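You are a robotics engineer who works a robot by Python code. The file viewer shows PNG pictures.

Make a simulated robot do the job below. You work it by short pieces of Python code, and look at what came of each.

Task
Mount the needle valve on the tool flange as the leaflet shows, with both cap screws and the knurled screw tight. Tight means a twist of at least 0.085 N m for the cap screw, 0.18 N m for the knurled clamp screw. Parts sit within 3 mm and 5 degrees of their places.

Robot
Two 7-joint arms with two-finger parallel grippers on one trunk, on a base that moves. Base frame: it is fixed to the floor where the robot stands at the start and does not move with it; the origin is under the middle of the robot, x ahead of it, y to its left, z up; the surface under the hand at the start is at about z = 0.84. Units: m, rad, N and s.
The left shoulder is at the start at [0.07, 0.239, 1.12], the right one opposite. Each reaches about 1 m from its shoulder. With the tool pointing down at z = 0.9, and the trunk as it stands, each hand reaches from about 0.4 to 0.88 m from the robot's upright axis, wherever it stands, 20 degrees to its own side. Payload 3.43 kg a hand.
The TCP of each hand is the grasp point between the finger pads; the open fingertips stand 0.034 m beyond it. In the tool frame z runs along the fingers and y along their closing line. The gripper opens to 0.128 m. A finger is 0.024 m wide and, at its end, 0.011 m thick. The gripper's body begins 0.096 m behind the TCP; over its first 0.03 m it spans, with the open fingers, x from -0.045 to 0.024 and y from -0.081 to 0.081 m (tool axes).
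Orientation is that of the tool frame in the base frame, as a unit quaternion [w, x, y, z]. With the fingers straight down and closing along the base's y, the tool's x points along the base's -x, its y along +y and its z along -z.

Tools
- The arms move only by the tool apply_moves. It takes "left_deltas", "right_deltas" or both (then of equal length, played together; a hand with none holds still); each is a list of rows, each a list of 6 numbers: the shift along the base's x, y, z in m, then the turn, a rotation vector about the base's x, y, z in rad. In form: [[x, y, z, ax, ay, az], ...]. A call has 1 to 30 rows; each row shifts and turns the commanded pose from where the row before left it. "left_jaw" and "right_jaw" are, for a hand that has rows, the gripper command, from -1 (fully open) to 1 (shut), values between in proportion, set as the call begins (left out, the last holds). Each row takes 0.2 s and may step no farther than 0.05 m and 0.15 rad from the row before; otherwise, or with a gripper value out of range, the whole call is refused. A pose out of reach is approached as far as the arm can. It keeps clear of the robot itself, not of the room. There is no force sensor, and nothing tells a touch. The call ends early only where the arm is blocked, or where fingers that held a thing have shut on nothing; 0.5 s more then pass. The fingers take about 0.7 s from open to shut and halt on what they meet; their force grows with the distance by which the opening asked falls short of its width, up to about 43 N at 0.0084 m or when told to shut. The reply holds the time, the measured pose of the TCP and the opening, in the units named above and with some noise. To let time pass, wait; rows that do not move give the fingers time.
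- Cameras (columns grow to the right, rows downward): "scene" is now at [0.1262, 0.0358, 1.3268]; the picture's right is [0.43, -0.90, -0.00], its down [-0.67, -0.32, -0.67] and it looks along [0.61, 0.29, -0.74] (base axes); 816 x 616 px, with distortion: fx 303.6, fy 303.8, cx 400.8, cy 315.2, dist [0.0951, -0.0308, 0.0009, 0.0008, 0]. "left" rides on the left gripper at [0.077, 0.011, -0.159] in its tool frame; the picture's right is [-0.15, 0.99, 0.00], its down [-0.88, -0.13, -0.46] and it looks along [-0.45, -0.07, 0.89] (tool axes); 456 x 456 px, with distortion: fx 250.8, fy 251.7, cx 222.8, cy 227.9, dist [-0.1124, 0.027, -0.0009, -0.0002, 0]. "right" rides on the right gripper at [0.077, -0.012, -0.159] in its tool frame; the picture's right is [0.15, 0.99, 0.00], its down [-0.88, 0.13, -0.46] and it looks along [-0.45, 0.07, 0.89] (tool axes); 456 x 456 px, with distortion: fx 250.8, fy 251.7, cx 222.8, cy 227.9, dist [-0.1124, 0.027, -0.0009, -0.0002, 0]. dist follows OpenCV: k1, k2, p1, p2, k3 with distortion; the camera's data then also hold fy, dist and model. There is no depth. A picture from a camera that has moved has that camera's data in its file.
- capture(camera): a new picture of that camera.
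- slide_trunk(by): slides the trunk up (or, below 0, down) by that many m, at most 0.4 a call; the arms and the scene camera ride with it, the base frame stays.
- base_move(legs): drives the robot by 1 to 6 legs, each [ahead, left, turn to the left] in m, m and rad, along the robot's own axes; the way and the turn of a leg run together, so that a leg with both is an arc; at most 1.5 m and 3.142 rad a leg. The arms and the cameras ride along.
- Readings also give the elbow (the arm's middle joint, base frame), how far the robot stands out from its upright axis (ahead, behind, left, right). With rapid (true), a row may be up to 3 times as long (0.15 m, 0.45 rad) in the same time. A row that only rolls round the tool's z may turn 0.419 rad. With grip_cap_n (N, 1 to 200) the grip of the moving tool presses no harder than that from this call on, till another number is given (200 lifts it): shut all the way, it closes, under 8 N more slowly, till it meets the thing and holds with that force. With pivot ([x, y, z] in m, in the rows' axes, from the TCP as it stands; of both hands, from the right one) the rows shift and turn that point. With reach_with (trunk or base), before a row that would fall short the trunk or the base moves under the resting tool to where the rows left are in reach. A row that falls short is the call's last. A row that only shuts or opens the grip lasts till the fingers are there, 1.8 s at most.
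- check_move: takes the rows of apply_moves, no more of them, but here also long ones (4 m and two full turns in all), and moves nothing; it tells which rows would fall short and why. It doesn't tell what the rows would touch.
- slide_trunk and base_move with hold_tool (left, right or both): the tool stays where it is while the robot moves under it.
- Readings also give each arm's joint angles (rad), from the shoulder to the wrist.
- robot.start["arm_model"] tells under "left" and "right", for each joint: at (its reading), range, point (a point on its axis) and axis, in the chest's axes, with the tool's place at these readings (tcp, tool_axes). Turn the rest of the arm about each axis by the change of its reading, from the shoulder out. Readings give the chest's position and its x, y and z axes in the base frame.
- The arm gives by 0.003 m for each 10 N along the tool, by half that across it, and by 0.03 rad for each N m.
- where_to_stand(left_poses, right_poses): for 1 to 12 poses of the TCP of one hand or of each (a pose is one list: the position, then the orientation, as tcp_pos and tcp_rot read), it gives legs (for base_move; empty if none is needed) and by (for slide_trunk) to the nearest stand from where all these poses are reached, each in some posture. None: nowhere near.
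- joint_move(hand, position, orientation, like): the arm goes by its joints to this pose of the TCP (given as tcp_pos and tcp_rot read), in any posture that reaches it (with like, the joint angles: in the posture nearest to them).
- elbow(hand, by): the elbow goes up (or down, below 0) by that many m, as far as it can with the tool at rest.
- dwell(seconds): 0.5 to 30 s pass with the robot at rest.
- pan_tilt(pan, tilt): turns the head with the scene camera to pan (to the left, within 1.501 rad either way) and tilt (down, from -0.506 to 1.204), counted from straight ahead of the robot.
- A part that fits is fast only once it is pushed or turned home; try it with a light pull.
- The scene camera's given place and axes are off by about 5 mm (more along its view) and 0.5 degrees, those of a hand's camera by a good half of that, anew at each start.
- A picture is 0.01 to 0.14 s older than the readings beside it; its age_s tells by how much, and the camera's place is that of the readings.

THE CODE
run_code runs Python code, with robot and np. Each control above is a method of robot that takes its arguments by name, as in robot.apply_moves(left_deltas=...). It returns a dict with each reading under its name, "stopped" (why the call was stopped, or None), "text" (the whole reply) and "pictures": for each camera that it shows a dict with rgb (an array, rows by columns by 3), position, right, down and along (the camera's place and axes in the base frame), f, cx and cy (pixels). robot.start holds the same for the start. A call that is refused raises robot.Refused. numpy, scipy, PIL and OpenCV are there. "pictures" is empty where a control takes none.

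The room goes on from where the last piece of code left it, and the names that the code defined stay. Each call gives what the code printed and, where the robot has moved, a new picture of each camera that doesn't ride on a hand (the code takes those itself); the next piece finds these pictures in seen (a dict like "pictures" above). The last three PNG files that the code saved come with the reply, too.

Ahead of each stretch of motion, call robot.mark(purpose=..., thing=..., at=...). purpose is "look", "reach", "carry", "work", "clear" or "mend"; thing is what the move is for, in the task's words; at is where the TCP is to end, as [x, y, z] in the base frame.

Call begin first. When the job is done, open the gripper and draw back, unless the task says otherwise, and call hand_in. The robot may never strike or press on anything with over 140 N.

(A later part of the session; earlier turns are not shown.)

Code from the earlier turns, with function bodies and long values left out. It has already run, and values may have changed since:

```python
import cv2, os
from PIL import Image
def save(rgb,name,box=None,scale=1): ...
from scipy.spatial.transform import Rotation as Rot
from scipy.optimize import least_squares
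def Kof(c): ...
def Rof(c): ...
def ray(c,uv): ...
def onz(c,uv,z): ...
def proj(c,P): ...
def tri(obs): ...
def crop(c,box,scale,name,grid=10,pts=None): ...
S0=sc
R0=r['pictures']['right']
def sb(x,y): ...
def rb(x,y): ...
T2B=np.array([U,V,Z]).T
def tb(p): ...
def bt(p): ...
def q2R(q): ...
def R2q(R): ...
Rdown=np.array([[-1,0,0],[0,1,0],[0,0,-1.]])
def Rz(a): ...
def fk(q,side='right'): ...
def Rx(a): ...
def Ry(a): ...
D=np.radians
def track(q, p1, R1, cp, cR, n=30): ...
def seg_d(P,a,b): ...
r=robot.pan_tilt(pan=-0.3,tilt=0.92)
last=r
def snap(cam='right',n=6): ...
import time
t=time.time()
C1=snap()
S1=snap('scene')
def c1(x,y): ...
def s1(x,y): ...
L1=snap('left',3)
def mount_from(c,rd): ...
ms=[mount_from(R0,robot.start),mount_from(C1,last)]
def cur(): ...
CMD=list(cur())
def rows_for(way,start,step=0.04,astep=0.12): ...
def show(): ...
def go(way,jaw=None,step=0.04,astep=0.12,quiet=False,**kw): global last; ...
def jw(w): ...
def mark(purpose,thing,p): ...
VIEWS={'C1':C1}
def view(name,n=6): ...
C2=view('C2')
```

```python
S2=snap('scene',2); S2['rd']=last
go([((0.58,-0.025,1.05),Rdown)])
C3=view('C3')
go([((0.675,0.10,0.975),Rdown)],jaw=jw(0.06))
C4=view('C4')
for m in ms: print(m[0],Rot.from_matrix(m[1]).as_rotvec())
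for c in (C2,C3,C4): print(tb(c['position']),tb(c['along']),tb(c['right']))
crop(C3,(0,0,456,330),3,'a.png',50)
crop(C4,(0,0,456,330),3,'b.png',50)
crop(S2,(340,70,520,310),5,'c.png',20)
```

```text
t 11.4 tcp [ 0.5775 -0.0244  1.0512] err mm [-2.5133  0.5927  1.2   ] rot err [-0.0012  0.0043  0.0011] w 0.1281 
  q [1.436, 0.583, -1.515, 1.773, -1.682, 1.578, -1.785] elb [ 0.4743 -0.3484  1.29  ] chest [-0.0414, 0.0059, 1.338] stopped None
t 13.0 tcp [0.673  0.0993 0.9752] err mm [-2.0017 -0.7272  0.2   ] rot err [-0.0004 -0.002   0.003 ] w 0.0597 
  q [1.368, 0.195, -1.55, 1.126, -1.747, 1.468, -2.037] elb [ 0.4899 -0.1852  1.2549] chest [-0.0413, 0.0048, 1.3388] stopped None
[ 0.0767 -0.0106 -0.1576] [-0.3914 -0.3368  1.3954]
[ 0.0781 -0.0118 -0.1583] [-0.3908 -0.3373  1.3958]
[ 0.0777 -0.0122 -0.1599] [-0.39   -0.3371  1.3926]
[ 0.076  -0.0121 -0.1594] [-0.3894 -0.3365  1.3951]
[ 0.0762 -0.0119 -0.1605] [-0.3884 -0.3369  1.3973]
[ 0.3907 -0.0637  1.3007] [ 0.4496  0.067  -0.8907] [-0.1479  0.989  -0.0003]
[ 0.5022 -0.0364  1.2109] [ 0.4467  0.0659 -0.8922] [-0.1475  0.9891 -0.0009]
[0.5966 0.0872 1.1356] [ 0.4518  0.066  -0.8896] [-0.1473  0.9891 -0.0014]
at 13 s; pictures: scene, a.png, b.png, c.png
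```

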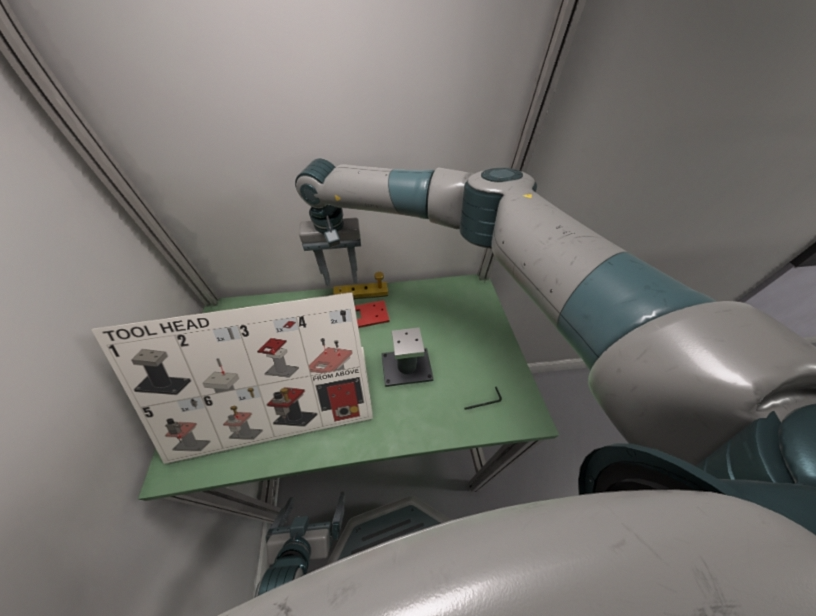

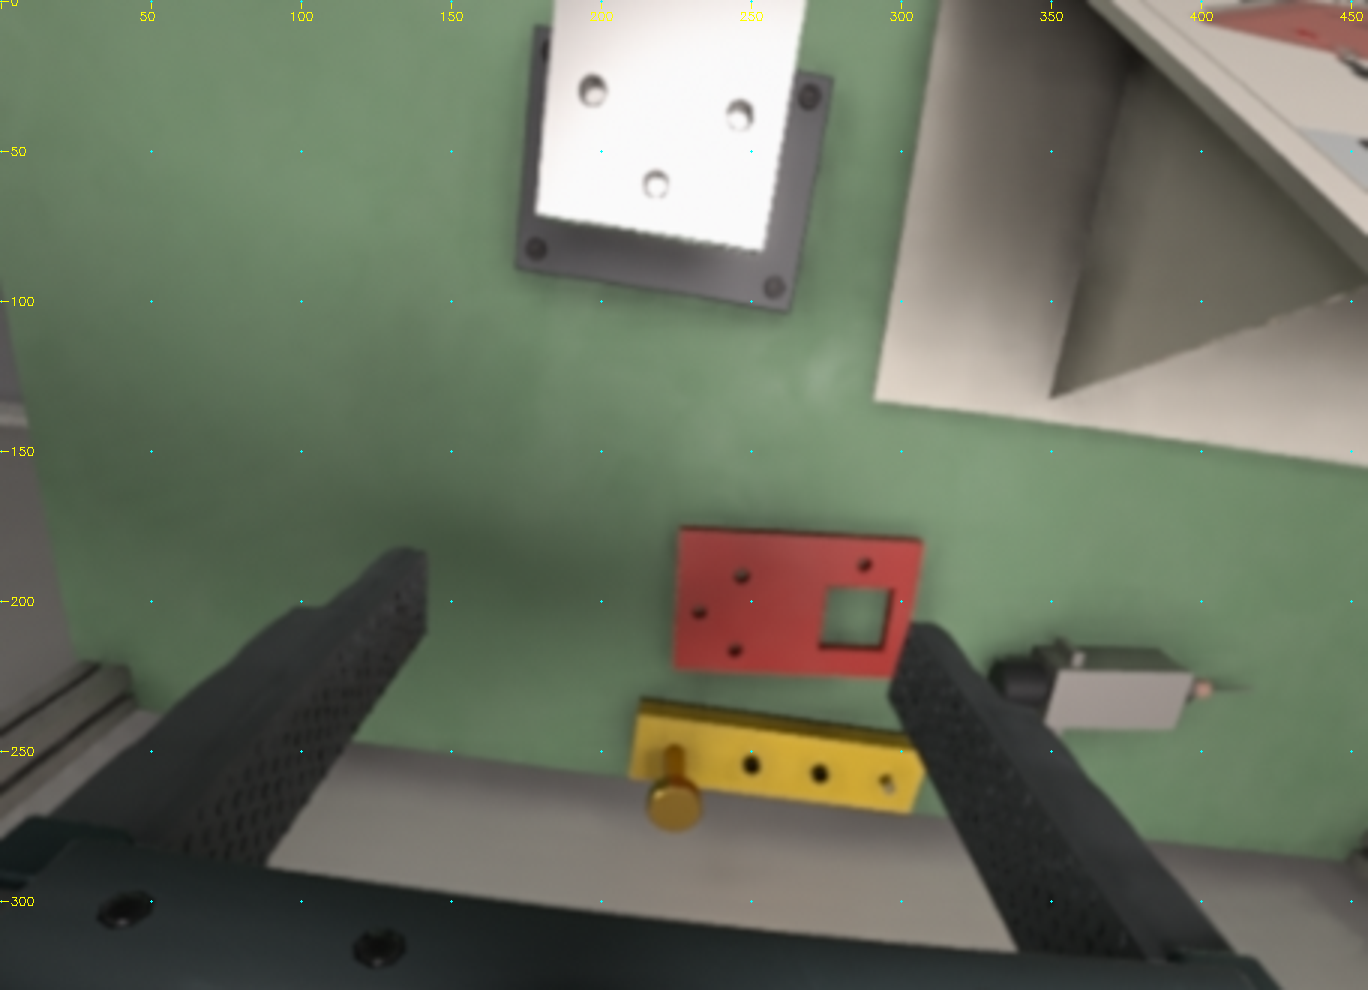

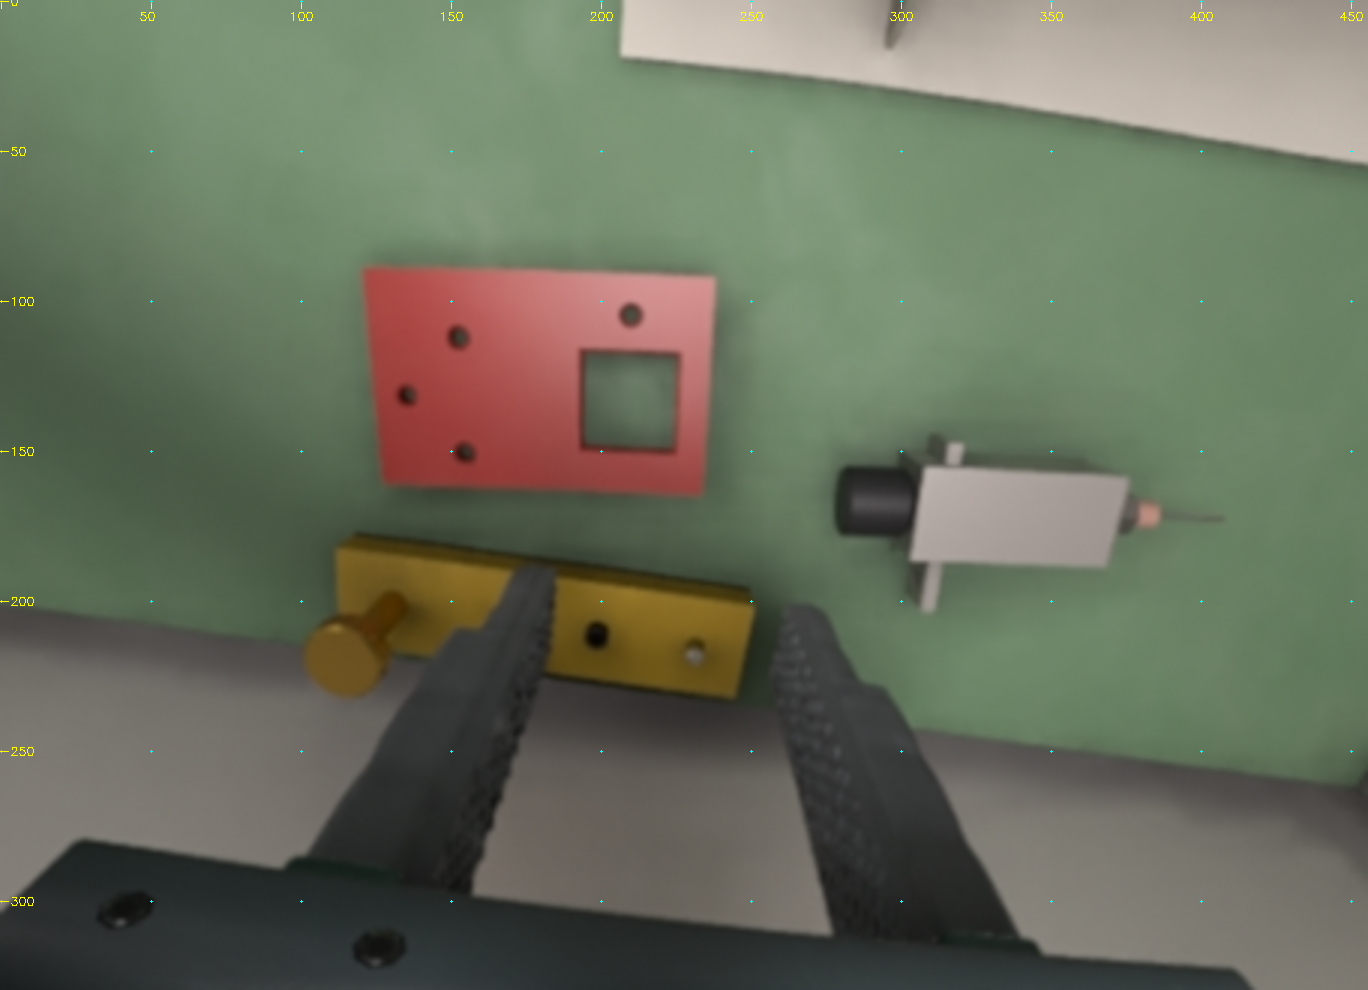

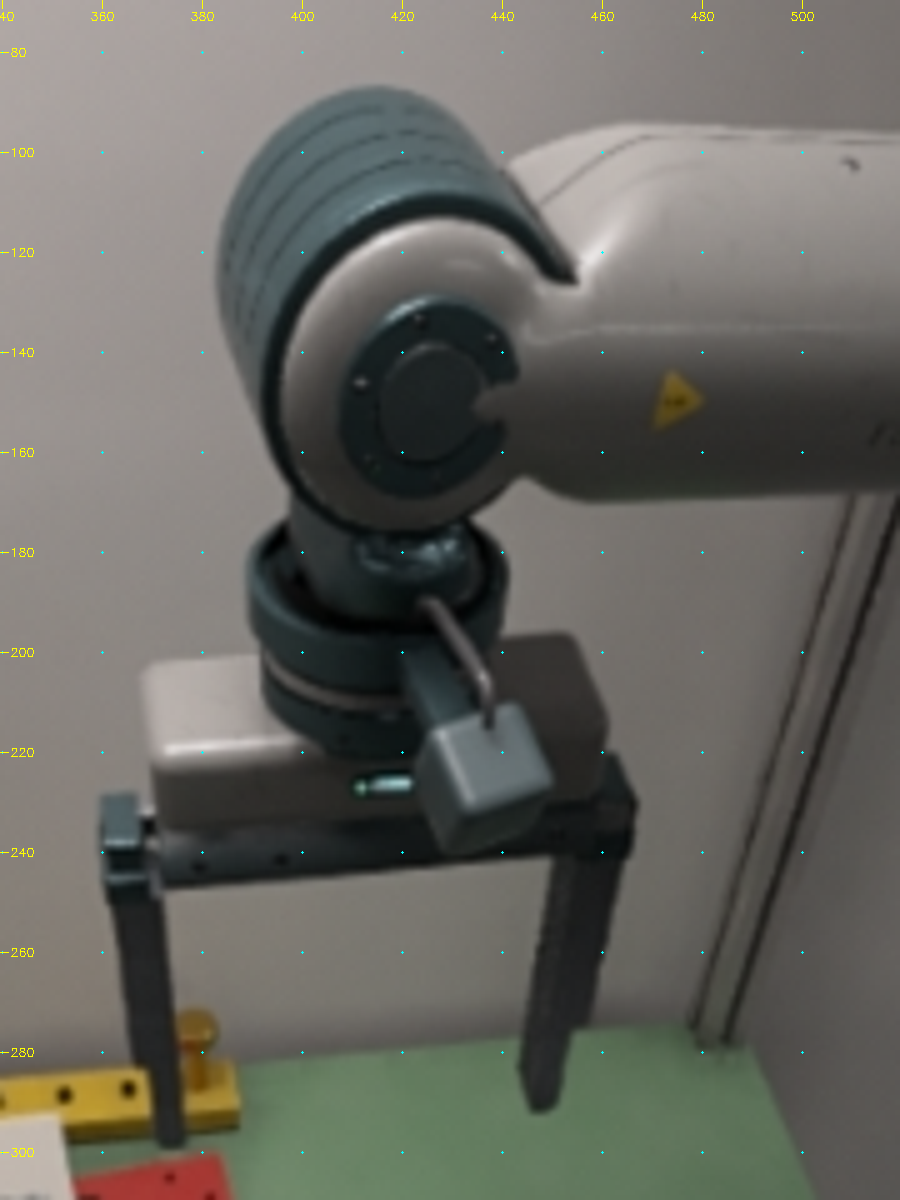

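```python
def g3(x,y): return (x/3-.5,y/3-.5)
def blob(c,uv,rad=5,ch=None,dark=True):
    im=c['rgb'].astype(float); im=(im/255)**2.2
    g=im.mean(2) if ch is None else im[...,ch]
    uv=np.array(uv,float)
    for it in range(5):
        yy,xx=np.mgrid[0:g.shape[0],0:g.shape[1]]; d=np.hypot(xx-uv[0],yy-uv[1])
        ring=(d>rad)&(d<rad+1.5); A=np.c_[xx[ring],yy[ring],np.ones(ring.sum())]; k=np.linalg.lstsq(A,g[ring],rcond=None)[0]
        m=d<=rad; bg=k[0]*xx[m]+k[1]*yy[m]+k[2]; w=1-g[m]/bg if dark else g[m]/bg-1
        w=np.clip((w/w.max()-0.15)/0.6,0,1)
        uv=np.array([(w*xx[m]).sum(),(w*yy[m]).sum()])/w.sum()
    return uv
OBS={
'p_pin':{'C1':c1(1243,303),'C2':g3(706,715),'C3':g3(699,612),'C4':g3(407,395)},
'p_R':{'C1':c1(1210,323),'C2':g3(738,691),'C3':g3(742,575),'C4':g3(458,337)},
'p_L':{'C2':g3(733,742),'C3':g3(735,650),'C4':g3(465,452)},
'p_K':{'C2':g3(829,683),'C3':g3(864,565),'C4':g3(630,314)},
'sA':{'C1':c1(1208,188),'C2':g3(745,825),'C3':g3(752,765)},
'sB':{'C1':c1(1154,174),'C2':g3(797,831),'C3':g3(820,774),'C4':g3(596,635)},
}
rads={'C1':3,'C2':4,'C3':5,'C4':6.5}
for n,o in OBS.items():
    for k in o: o[k]=blob(VIEWS[k],o[k],rads[k],0)
    P,e=tri([(VIEWS[k],o[k]) for k in o]); print(n,tb(P),e)
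for n,o in {'f_pin':{'C2':g3(684,504),'C3':g3(656,184)},'f_R':{'C1':c1(1372,530),'C2':g3(645,451),'C3':g3(593,90)},'f_L':{'C2':g3(737,466),'C3':g3(740,115)},
 'fc1':{'C2':g3(608,520),'C3':g3(535,213)},'fc2':{'C2':g3(751,542),'C3':g3(763,250)},
 'pc1':{'C2':g3(693,658),'C3':g3(680,528),'C4':g3(362,267)},'pc2':{'C2':g3(872,665),'C3':g3(923,541),'C4':g3(717,277)},'pc3':{'C2':g3(856,760),'C4':g3(703,495)},'pc4':{'C2':g3(686,754),'C3':g3(673,668),'C4':g3(384,484)},
 'rk1':{'C2':g3(661,788),'C3':g3(639,714),'C4':g3(335,548)},'rk3':{'C2':g3(868,859),'C3':g3(911,813),'C4':g3(736,698)},'rk2':{'C2':g3(880,815),'C4':g3(755,604)},
 'knurl':{'C2':g3(688,862),'C3':g3(675,808),'C4':g3(344,660)},'pintop':{'C2':g3(850,843),'C3':g3(890,789),'C4':g3(695,657)},
 'leafbase':{'C2':g3(835,568),'C3':g3(874,399),'C4':g3(620,57)}}.items():
    P,e=tri([(VIEWS[k],o[k]) for k in o]); print(n,tb(P),e)
crop(C4,(160,180,280,250),12,'a.png',10)
crop(C4,(265,130,420,215),9,'b.png',10)
crop(C3,(200,200,430,285),7,'c.png',10)
```

```text
p_pin [ 0.6375 -0.0021  0.852 ] [array([0.05, 0.53]), array([-0.35,  0.33]), array([-0.6 , -0.85]), array([ 1.24, -0.63])]
p_R [0.6155 0.0157 0.852 ] [array([0.09, 0.52]), array([-0.41,  0.26]), array([-0.58, -0.83]), array([ 1.2 , -0.56])]
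p_L [0.6552 0.0199 0.8534] [array([-0.2 ,  0.76]), array([-0.37, -0.58]), array([ 0.93, -0.59])]
p_K [0.6002 0.075  0.8537] [array([-0.22,  0.58]), array([-0.51, -0.45]), array([ 1.13, -0.53])]
sA [0.7136 0.0389 0.8671] [array([0.2 , 0.56]), array([-0.08,  0.17]), array([-0.38, -1.1 ])]
sB [0.7145 0.077  0.8668] [array([0.09, 0.76]), array([-0.39,  0.32]), array([-0.61, -0.91]), array([ 1.05, -1.06])]
f_pin [ 0.4689 -0.0457  0.9666] [array([ 0.08, -0.01]), array([-0.12,  0.01])]
f_R [ 0.4483 -0.0662  0.9685] [array([0.31, 0.08]), array([-0.07,  0.17]), array([-0.58, -0.52])]
f_L [ 0.4486 -0.0254  0.9678] [array([ 0.14, -0.  ]), array([-0.22,  0.01])]
fc1 [ 0.481  -0.0786  0.9672] [array([-0.09,  0.02]), array([ 0.14, -0.03])]
fc2 [ 0.4812 -0.0128  0.9677] [array([0.14, 0.  ]), array([-0.23, -0.  ])]
pc1 [ 0.5962 -0.0184  0.853 ] [array([-0.31,  0.67]), array([-0.44, -0.29]), array([ 1.22, -0.89])]
pc2 [0.5842 0.1019 0.8502] [array([0.03, 0.47]), array([-0.49, -0.59]), array([ 0.64, -0.1 ])]
pc3 [0.659  0.1099 0.8492] [array([-0.52,  0.29]), array([ 0.95, -0.59])]
pc4 [ 0.6707 -0.0108  0.8524] [array([-0.11,  0.78]), array([-0.52, -0.44]), array([ 0.97, -0.81])]
rk1 [ 0.6937 -0.0253  0.8652] [array([-0.21,  0.99]), array([-0.47, -0.45]), array([ 1.12, -1.15])]
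rk3 [0.7328 0.1354 0.8682] [array([-0.47,  0.85]), array([-0.25, -0.49]), array([ 1.2 , -0.89])]
rk2 [0.6954 0.1358 0.861 ] [array([-0.38,  0.22]), array([ 0.7 , -0.43])]
knurl [ 0.7138 -0.0034  0.9159] [array([0.05, 0.84]), array([-0.5 , -0.54]), array([ 0.72, -0.85])]
pintop [0.7142 0.1152 0.8753] [array([-0.3 ,  0.78]), array([-0.39, -0.42]), array([ 1.1 , -0.87])]
leafbase [0.5235 0.0612 0.8468] [array([-0.22,  0.51]), array([-0.69, -0.34]), array([ 1.38, -0.68])]
at 13 s; pictures: a.png, b.png, c.png
```

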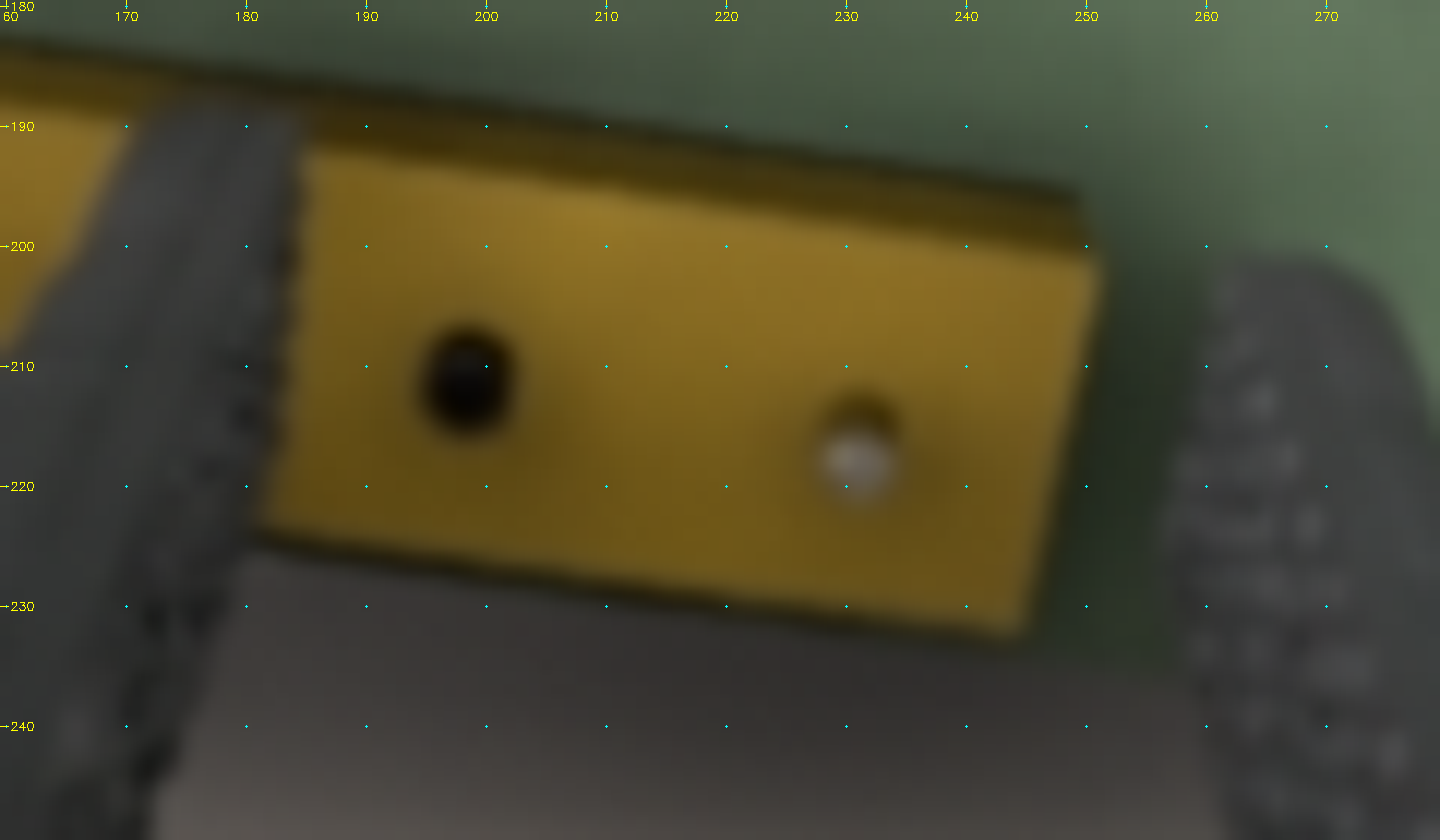

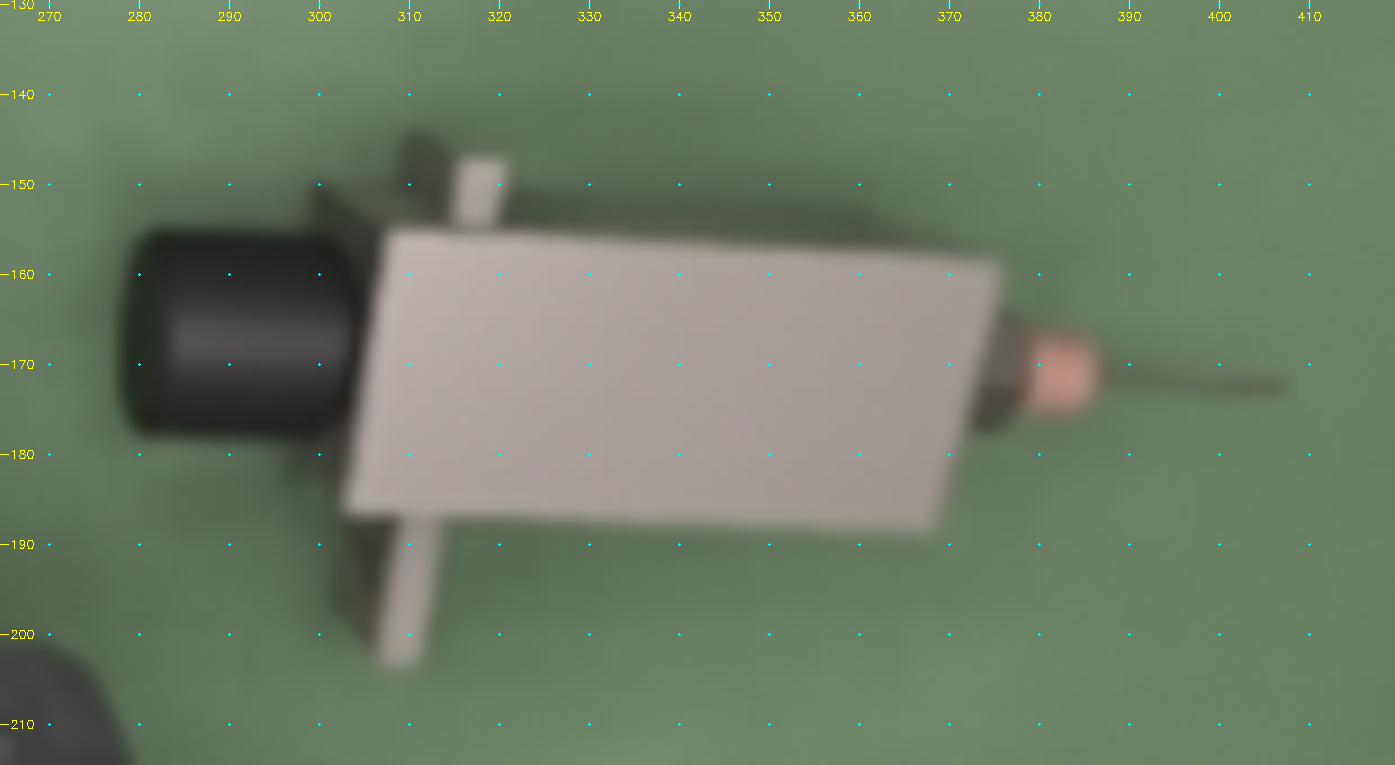

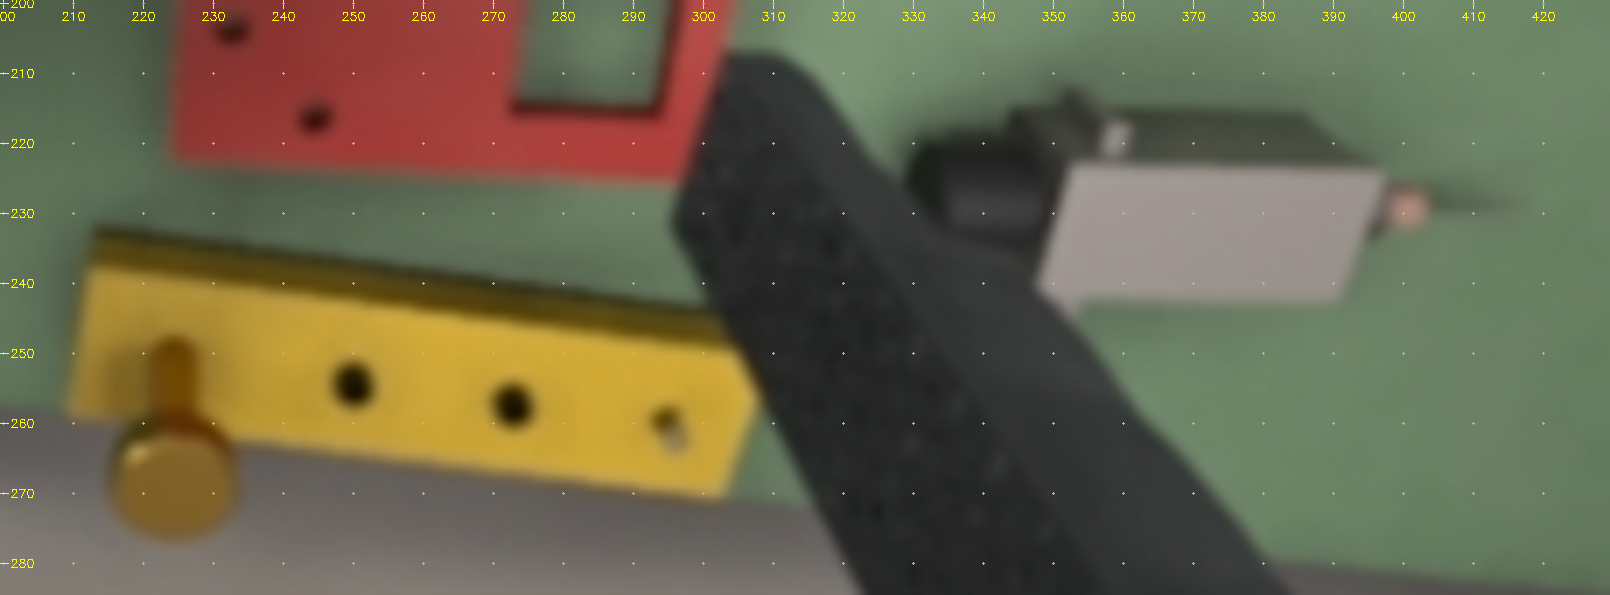

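```python
from scipy.ndimage import map_coordinates, gaussian_filter1d
FX,FY,CX,CY=250.8,251.7,222.8,227.9; DI=[-0.1124,0.027,-0.0009,-0.0002]
def pc(Q):
    x=Q[...,0]/Q[...,2]; y=Q[...,1]/Q[...,2]; r2=x*x+y*y; k=1+DI[0]*r2+DI[1]*r2*r2
    return np.stack([FX*(x*k+2*DI[2]*x*y+DI[3]*(r2+2*x*x))+CX,FY*(y*k+DI[2]*(r2+2*y*y)+2*DI[3]*x*y)+CY],-1)
def pj(cam,P): return pc((np.array(P,float)-cam[0])@cam[1])
def ry(cam,uv):
    p=cv2.undistortPointsIter(np.array(uv,float).reshape(-1,1,2),Kof(C2),np.array(C2['dist']),None,None,(3,100,1e-10)).reshape(-1,2)
    d=np.c_[p,np.ones(len(p))]@cam[1].T; d/=np.linalg.norm(d,axis=1)[:,None]
    return d if np.ndim(uv)>1 else d[0]
def hit(cam,uv,val,ax=2):
    d=ry(cam,uv); return cam[0]+d*((val-cam[0][ax])/d[...,ax:ax+1])
MR=Rot.from_rotvec([-0.3900,-0.3369,1.3952]).as_matrix(); MP=np.array([0.077,-0.0116,-0.159])
PAR=dict(mx=0,my=0,mz=0,ma=0,mb=0,mc=0,bias=0,
 pu=0.6275,pv=0.0455,pyaw=D(-95.7+0)+D(11.4),pz=0.8515,pL=0.121,pW=0.075,wx=-0.032,wy=0,wL=0.035,wW=0.035,
 fu=0.443,fv=-0.0457,fyaw=0,fz=0.967,fL=0.076,fW=0.066,bu=0.44,bv=-0.0457,bz=0.85,bL=0.10,bW=0.12,
 ru=0.7138,rv=0.0553,ryaw=0,rz=0.8645,rL=0.04,rW=0.161,lu=0.5235,lv=0.0612,lyaw=0,lz=0.846,
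 tz=0.842,tyaw=0,tv=-0.348,tu0=0.246,tu1=0.745)
def given(c): return tb(c['position']),T2B.T@Rof(c)
def tool_given(c):
    p,R=given(c); Rt=R@MR.T; return p-Rt@MP,Rt
def rv(v): return Rot.from_rotvec(v).as_matrix()
def mount(P=None):
    P=P or PAR; return MP+[P['mx'],P['my'],P['mz']], rv([P['ma'],P['mb'],P['mc']])@MR
def toolpose(k,P=None):
    P=P or PAR; c=VIEWS[k]
    if 'tg' not in c: c['tg']=tool_given(c)
    p,R=c['tg']; d=np.array([P.get(k+'_%d'%i,0) for i in range(6)])
    return p+d[:3], rv(d[3:])@R
def campose(k,P=None):
    p,R=toolpose(k,P); m,M=mount(P); return p+R@m,R@M
print([hit(campose('C2'),g3(*p),0.85) for p in [(591,321),(806,355),(574,482)]])
print([hit(campose('C2'),g3(*p),0.967) for p in [(625,367),(780,393)]])
vc=[hit(campose('C4'),p,0.876) for p in [(307.5,155),(376,158.5),(368.5,189),(302.5,186.7)]]; print(vc)
print([hit(campose('C3'),p,0.876) for p in [(352.5,223),(397.5,224),(391,243)]])
print(hit(campose('C2'),g3(165,300),0.842),hit(campose('C2'),g3(900,52),0.842),hit(campose('C4'),g3(150,626),0.842))
m=mount()
for p,y in [((426,552),-.064),((427,631),-.064),((909,623),.064),((888,693),.064)]: print(hit(m,g3(*p),0.034), hit(m,g3(*p),y,1))
crop(C2,(110,170,160,230),12,'a.png',10);crop(C2,(280,195,330,255),12,'b.png',10)
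```

```text
[array([ 0.4026, -0.1061,  0.85  ]), array([0.4021, 0.015 , 0.85  ]), array([ 0.4927, -0.1064,  0.85  ])]
[array([ 0.4153, -0.079 ,  0.967 ]), array([ 0.4158, -0.0131,  0.967 ])]
[array([0.6322, 0.1805, 0.876 ]), array([0.6226, 0.2555, 0.876 ]), array([0.6562, 0.2605, 0.876 ]), array([0.666 , 0.1847, 0.876 ])]
[array([0.6324, 0.1829, 0.876 ]), array([0.6228, 0.2581, 0.876 ]), array([0.6567, 0.263 , 0.876 ])]
[ 0.4199 -0.3539  0.842 ] [0.2494 0.0333 0.842 ] [ 0.7509 -0.1239  0.842 ]
[ 0.0091 -0.0677  0.034 ] [ 0.0135 -0.064   0.0214]
[-0.014  -0.0673  0.034 ] [-0.0087 -0.064   0.0227]
[0.0082 0.0662 0.034 ] [0.0101 0.064  0.0286]
[-0.014   0.0663  0.034 ] [-0.0113  0.064   0.0282]
at 13 s; pictures: a.png, b.png
```

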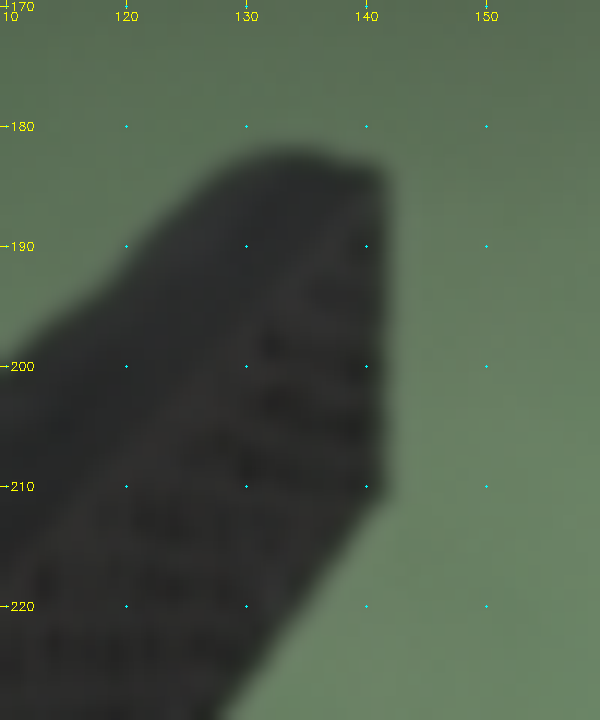

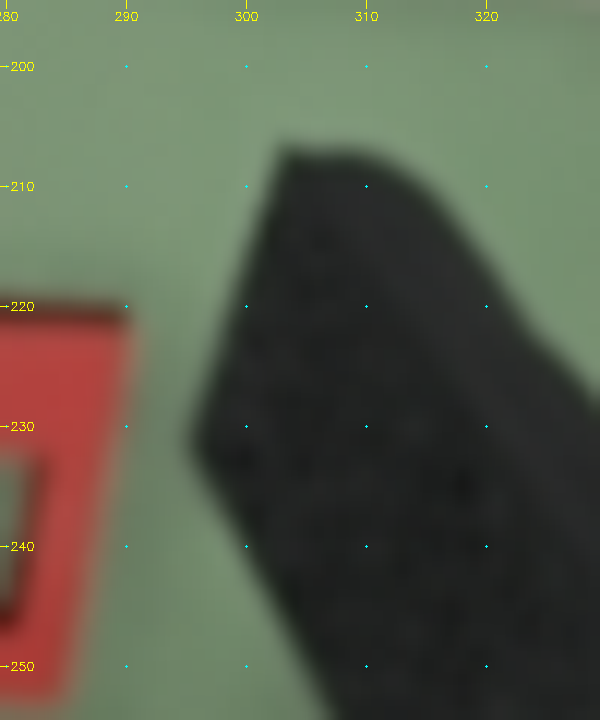

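```python
PAR.update(fu=0.4483,fL=0.066,bu=0.4476,bL=0.09,vu=0.6443,vv=0.2215,vyaw=D(97.3),vz=0.876,vL=0.076,vW=0.034,tv=-0.352,tu0=0.249,tu1=0.75,gz=0.026,gh=0.011,gg=0.0,gs=0.0,
 h1x=0.0484,h1y=0.005,h2x=0.028,h2y=-0.015,h3x=0.028,h3y=0.025,h4x=-0.032,h4y=-0.0245,wy=0.005,hr=0.0036,hr1=0.0035,hr4=0.004,fhx=0.0,fhy=0.02,fpx=0.0205,fr=0.004)
def fr_(u,v,z,yaw): return np.array([u,v,z]),Rz(yaw)
def rect(o,R,L,W,name,cx=0,cy=0):
    c=[o+R@[cx+a*L/2,cy+b*W/2,0] for a,b in [(1,-1),(1,1),(-1,1),(-1,-1)]]
    return {name+str(i):('l',c[i],c[(i+1)%4]) for i in range(4)}
def plate_edges(P,o,R,pre):
    E=rect(o,R,P['pL'],P['pW'],pre); E.update(rect(o,R,P['wL'],P['wW'],pre+'w',P['wx'],P['wy']))
    for i,rr in ((1,'hr1'),(2,'hr'),(3,'hr'),(4,'hr4')): E[pre+'h%d'%i]=('c',o+R@[P['h%dx'%i],P['h%dy'%i],0],R,P[rr])
    return E
def scene(P):
    E=plate_edges(P,*fr_(P['pu'],P['pv'],P['pz'],P['pyaw']),'P')
    o,R=fr_(P['fu'],P['fv'],P['fz'],P['fyaw']); E.update(rect(o,R,P['fL'],P['fW'],'F'))
    E.update(rect(*fr_(P['bu'],P['bv'],P['bz'],P['fyaw']),P['bL'],P['bW'],'B'))
    E.update(rect(*fr_(P['ru'],P['rv'],P['rz'],P['ryaw']),P['rL'],P['rW'],'R'))
    E.update(rect(*fr_(P['vu'],P['vv'],P['vz'],P['vyaw']),P['vL'],P['vW'],'V'))
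    o,R=fr_(P['lu'],P['lv'],P['lz'],P['lyaw']); E['L0']=('l',o,o+R@[0,0.25,0]); E['L1']=('l',o+R@[-0.1,0,0],o)
    if 'qu' in P: E.update(plate_edges(P,*fr_(P['qu'],P['qv'],P['qz'],P['qyaw']),'Q'))
    return E
def fingers(P,w):
    E={}
    for s,n in ((-1,'a'),(1,'b')):
        y=s*(w/2+P['gg'])
        E['G'+n+'0']=('l',np.array([P['gh'],y,P['gz']]),np.array([-P['gh'],y,P['gz']]))
        E['G'+n+'1']=('l',np.array([-P['gh'],y,P['gz']]),np.array([-P['gh']-P['gs'],y,P['gz']-0.06]))
    return E
def fmask(k):
    c=VIEWS[k]; w=c['rd']['right_gripper_width']; m=np.zeros((456,456),np.uint8); cam=mount()
    for s in (-1,1):
        pts=[[x,s*(w/2+y),z] for x,y,z in [(a,b,PAR['gz']) for a in (-.012,.012) for b in (0,.012)]+[(a,b,z) for a in (-.014,.014) for b in (0,.018) for z in (-0.02,-0.1)]]
        cv2.fillConvexPoly(m,cv2.convexHull(np.round(pj(cam,pts)).astype(np.int32)),1)
    cv2.fillPoly(m,[np.array([[0,270],[100,280],[230,305],[455,318],[455,455],[0,455]])],1)
    for poly in c.get('hide',[]): cv2.fillPoly(m,[np.round(poly).astype(np.int32)],1)
    return cv2.dilate(m,np.ones((9,9),np.uint8))
def epts(e,s):
    if e[0]=='l': return e[1]+s[:,None]*(e[2]-e[1])
    return e[1]+e[3]*(np.cos(2*np.pi*s)[:,None]*e[2][:,0]+np.sin(2*np.pi*s)[:,None]*e[2][:,1])
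def feat(c,kind):
    im=(c['rgb']/255.)**GAM
    if kind=='red': return im[...,0]-im[...,1]
    if kind=='yel': return im[...,0]-im[...,2]
    if kind=='grn': return im[...,1]-0.5*(im[...,0]+im[...,2])
    if kind=='r': return im[...,0]
    return im.mean(2)
GAM=1.0
def find(img,cam,e,rng=3.,mask=None,sign=0,thr=0.015,srange=None):
    if e[0]=='l':
        if min(((e[1]-cam[0])@cam[1])[2],((e[2]-cam[0])@cam[1])[2])<0.03: return None
        Lp=min(np.linalg.norm(pj(cam,e[1])-pj(cam,e[2])),600)
        if Lp<8: return None
        s=np.linspace(3/Lp,1-3/Lp,int(np.clip(Lp/2.3,3,30)))
    else: s=np.arange(14)/14 if srange is None else np.linspace(*srange)
    Q=(epts(e,s)-cam[0])@cam[1]
    p=pj(cam,epts(e,s)); t=pj(cam,epts(e,s+1e-4))-p; t/=np.linalg.norm(t,axis=1)[:,None]; n=np.c_[t[:,1],-t[:,0]]   # n points to the inside of a ccw outline seen from above
    ok=(p>5).all(1)&(p<450).all(1)&(np.hypot(Q[:,0],Q[:,1])<1.5*Q[:,2])
    out=[]
    d=np.arange(-rng-2,rng+2.01,0.1)
    for i in np.where(ok)[0]:
        if mask is not None and mask[int(p[i,1]+.5),int(p[i,0]+.5)]: continue
        pr=np.mean([map_coordinates(img,(p[i]+o*t[i]+d[:,None]*n[i])[:,::-1].T,order=1,mode='nearest') for o in ((-.8,0,.8) if e[0]=='l' else (0,))],0)
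        g=gaussian_filter1d(pr,6,order=1,mode='nearest')*10; a=np.abs(g) if sign==0 else g*sign
        j=20+np.argmax(a[20:-20])
        if a[j]<thr or j in (20,len(d)-21): continue
        dj=0.5*(a[j-1]-a[j+1])/(a[j-1]-2*a[j]+a[j+1])
        out.append(np.r_[s[i],p[i]+n[i]*(d[j]+0.1*dj),n[i],np.sign(g[j])])
    return np.array(out) if len(out)>=3 else None
KIND={'P':('red',1,.015),'Q':('red',1,.015),'F':('r',1,.02),'B':('grn',-1,.008),'R':('yel',1,.015),'V':('r',1,.02),'L':('r',1,.02),'G':('lum',0,.02)}
MEAS={}
def measure(k,rng=3.):
    c=VIEWS[k]; cam=campose(k); mk=fmask(k); M={}
    for n,e in scene(PAR).items():
        if n[0] not in c.get('use','PFBRVL') or n in c.get('skip',()): continue
        kd=KIND[n[0]]; o=find(feat(c,kd[0]),cam,e,rng if e[0]=='l' else min(rng,2),mk,kd[1],kd[2])
        if o is not None and (e[0]=='l' or e[3]/np.linalg.norm(e[1]-cam[0])*FX>2.8): M[n]=o
    for n,e in fingers(PAR,c['rd']['right_gripper_width']).items():
        if n in c.get('fing',()):
            o=find(feat(c,'lum'),mount(),e,rng,None,0,.015)
            if o is not None: M[n]=o
    MEAS[k]=M
SIG_P,SIG_R=0.0007,0.0012
def resid(P,keys,detail=False):
    E=scene(P); out=[]; det={}
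    for k in keys:
        cam=campose(k,P); G=fingers(P,VIEWS[k]['rd']['right_gripper_width']); mt=mount(P)
        for n,o in MEAS[k].items():
            p=pj(mt,epts(G[n],o[:,0])) if n[0]=='G' else pj(cam,epts(E[n],o[:,0]))
            rr=((o[:,1:3]-p)*o[:,3:5]).sum(1)-(P['bias']*o[:,5] if n[0] in 'PQFRV' else 0)
            out.append(rr/0.15/np.sqrt(max(1,len(rr)/4))); det[k,n]=rr
        out.append([P.get(k+'_%d'%i,0)/(SIG_P if i<3 else SIG_R) for i in range(6)])
    out.append([P['mx']/.003,P['my']/.003,P['mz']/.004,P['ma']/.005,P['mb']/.005,P['mc']/.005,P['gg']/.001,(P['gh']-.011)/.001,P['bias']/.3])
    return det if detail else np.concatenate(out)
def solve(keys,names):
    names=list(names)+[k+'_%d'%i for k in keys for i in range(6)]
    x0=np.array([PAR.get(n,0.) for n in names],float)
    f=lambda x: np.r_[resid({**PAR,**dict(zip(names,x0+x*1e-3))},keys),[xi/20 if n!='bias' else 0 for xi,n in zip(x,names)]]
    s=least_squares(f,np.zeros(len(names)),loss='soft_l1',f_scale=1.5,max_nfev=15,x_scale=[100 if n=='bias' else 1 for n in names])
    PAR.update(zip(names,x0+s.x*1e-3)); sd=np.sqrt(np.diag(np.linalg.inv(s.jac.T@s.jac)))
    return dict(zip(names,sd))
def overlay(k,name,box=(0,0,456,330),sc=3,extra=None):
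    c=VIEWS[k]; crop(c,box,sc,name,0); im=np.array(Image.open(name)); cam=campose(k); E=scene(PAR); G=fingers(PAR,c['rd']['right_gripper_width'])
    tf=lambda p:(int((p[0]-box[0]+.5)*sc),int((p[1]-box[1]+.5)*sc))
    for n,o in MEAS.get(k,{}).items():
        p=pj(mount(),epts(G[n],o[:,0])) if n[0]=='G' else pj(cam,epts(E[n],o[:,0]))
        for a,b in zip(p,o[:,1:3]): cv2.circle(im,tf(b),2,(0,0,255),-1); cv2.circle(im,tf(a),1,(0,255,0),-1)
    if extra is not None:
        for p in np.array(extra).reshape(-1,2): cv2.circle(im,tf(p),1,(0,255,255),-1)
    Image.fromarray(im).save(name)
C2['fing']=('Ga0','Ga1','Gb0','Gb1'); C4['fing']=('Ga0','Ga1','Gb0','Gb1'); C2['use']='PFBRL'; C2['skip']=('L0','B0'); C3['skip']=('B2',)
C1['use']='PFBR'; C1['hide']=[np.array([c1(1204,229),c1(1050,740),c1(360,548),c1(250,50)])]
GLOB=[n for n in PAR if '_' not in n and n[0]!='t' and n not in ('fhx','fhy','fpx','fr')]
KEYS=['C1','C2','C3','C4']
for rng in (3.5,2):
    for k in KEYS: measure(k,rng)
    sd=solve(KEYS,GLOB)
def report(sd,keys):
    print('  '.join('%s %.2f(%.2f)'%(n,PAR[n]*1e3,sd[n]) for n in sd if '_' not in n))
    det=resid(PAR,keys,True)
    for k in keys: print(k,np.round([PAR[k+'_%d'%i]*1e3 for i in range(6)],2),'rms %.2f'%np.sqrt(np.mean(np.concatenate([v for (a,b),v in det.items() if a==k])**2)),' '.join('%s:%.2f'%(b,v.mean()) for (a,b),v in det.items() if a==k and abs(v.mean())>0.2))
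report(sd,KEYS)
overlay('C2','a.png');overlay('C3','b.png');overlay('C4','c.png')
```

```text
mx 1.11(1.03)  my 1.15(0.24)  mz 0.13(3.49)  ma 1.82(0.93)  mb -1.54(2.36)  mc -1.83(1.13)  bias -336.13(54.24)  pu 626.03(1.38)  pv 46.19(0.54)  pyaw -1465.18(1.68)  pz 854.01(3.66)  pL 119.84(0.46)  pW 74.16(0.33)  wx -32.00(20.00)  wy 5.00(20.00)  wL 35.00(20.00)  wW 35.00(20.00)  fu 448.45(1.10)  fv -45.12(0.45)  fyaw 0.09(1.70)  fz 971.46(3.56)  fL 64.11(0.24)  fW 64.24(0.24)  bu 448.04(1.20)  bv -45.18(0.50)  bz 853.86(3.63)  bL 90.13(0.28)  bW 119.98(0.35)  ru 712.74(1.54)  rv 55.64(0.59)  ryaw -2.80(1.74)  rz 865.65(3.69)  rL 39.77(0.29)  rW 159.77(0.62)  lu 522.78(1.27)  lv 61.53(0.53)  lyaw 64.83(1.56)  lz 848.50(3.67)  vu 641.28(1.44)  vv 220.22(1.00)  vyaw 1700.98(2.74)  vz 877.98(3.73)  vL 74.33(0.45)  vW 32.64(0.24)  gz 27.73(3.50)  gh 11.02(0.94)  gg 0.56(0.07)  gs 0.17(0.27)  h1x 48.40(20.00)  h1y 5.00(20.00)  h2x 28.00(20.00)  h2y -15.00(20.00)  h3x 28.00(20.00)  h3y 25.00(20.00)  h4x -32.00(20.00)  h4y -24.50(20.00)  hr 3.60(20.00)  hr1 3.50(20.00)  hr4 4.00(20.00)
C1 [ 0.33 -0.29  0.81  0.22 -2.04  1.65] rms 0.21 R1:0.25
C2 [ 1.17  0.16  0.48 -0.3  -0.23 -0.5 ] rms 0.14 
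C3 [-0.27 -0.49 -0.54 -0.61  2.17 -0.42] rms 0.16 
C4 [-1.38  0.67 -0.73  0.14  0.07 -1.04] rms 0.17
at 13 s; pictures: a.png, b.png, c.png
```

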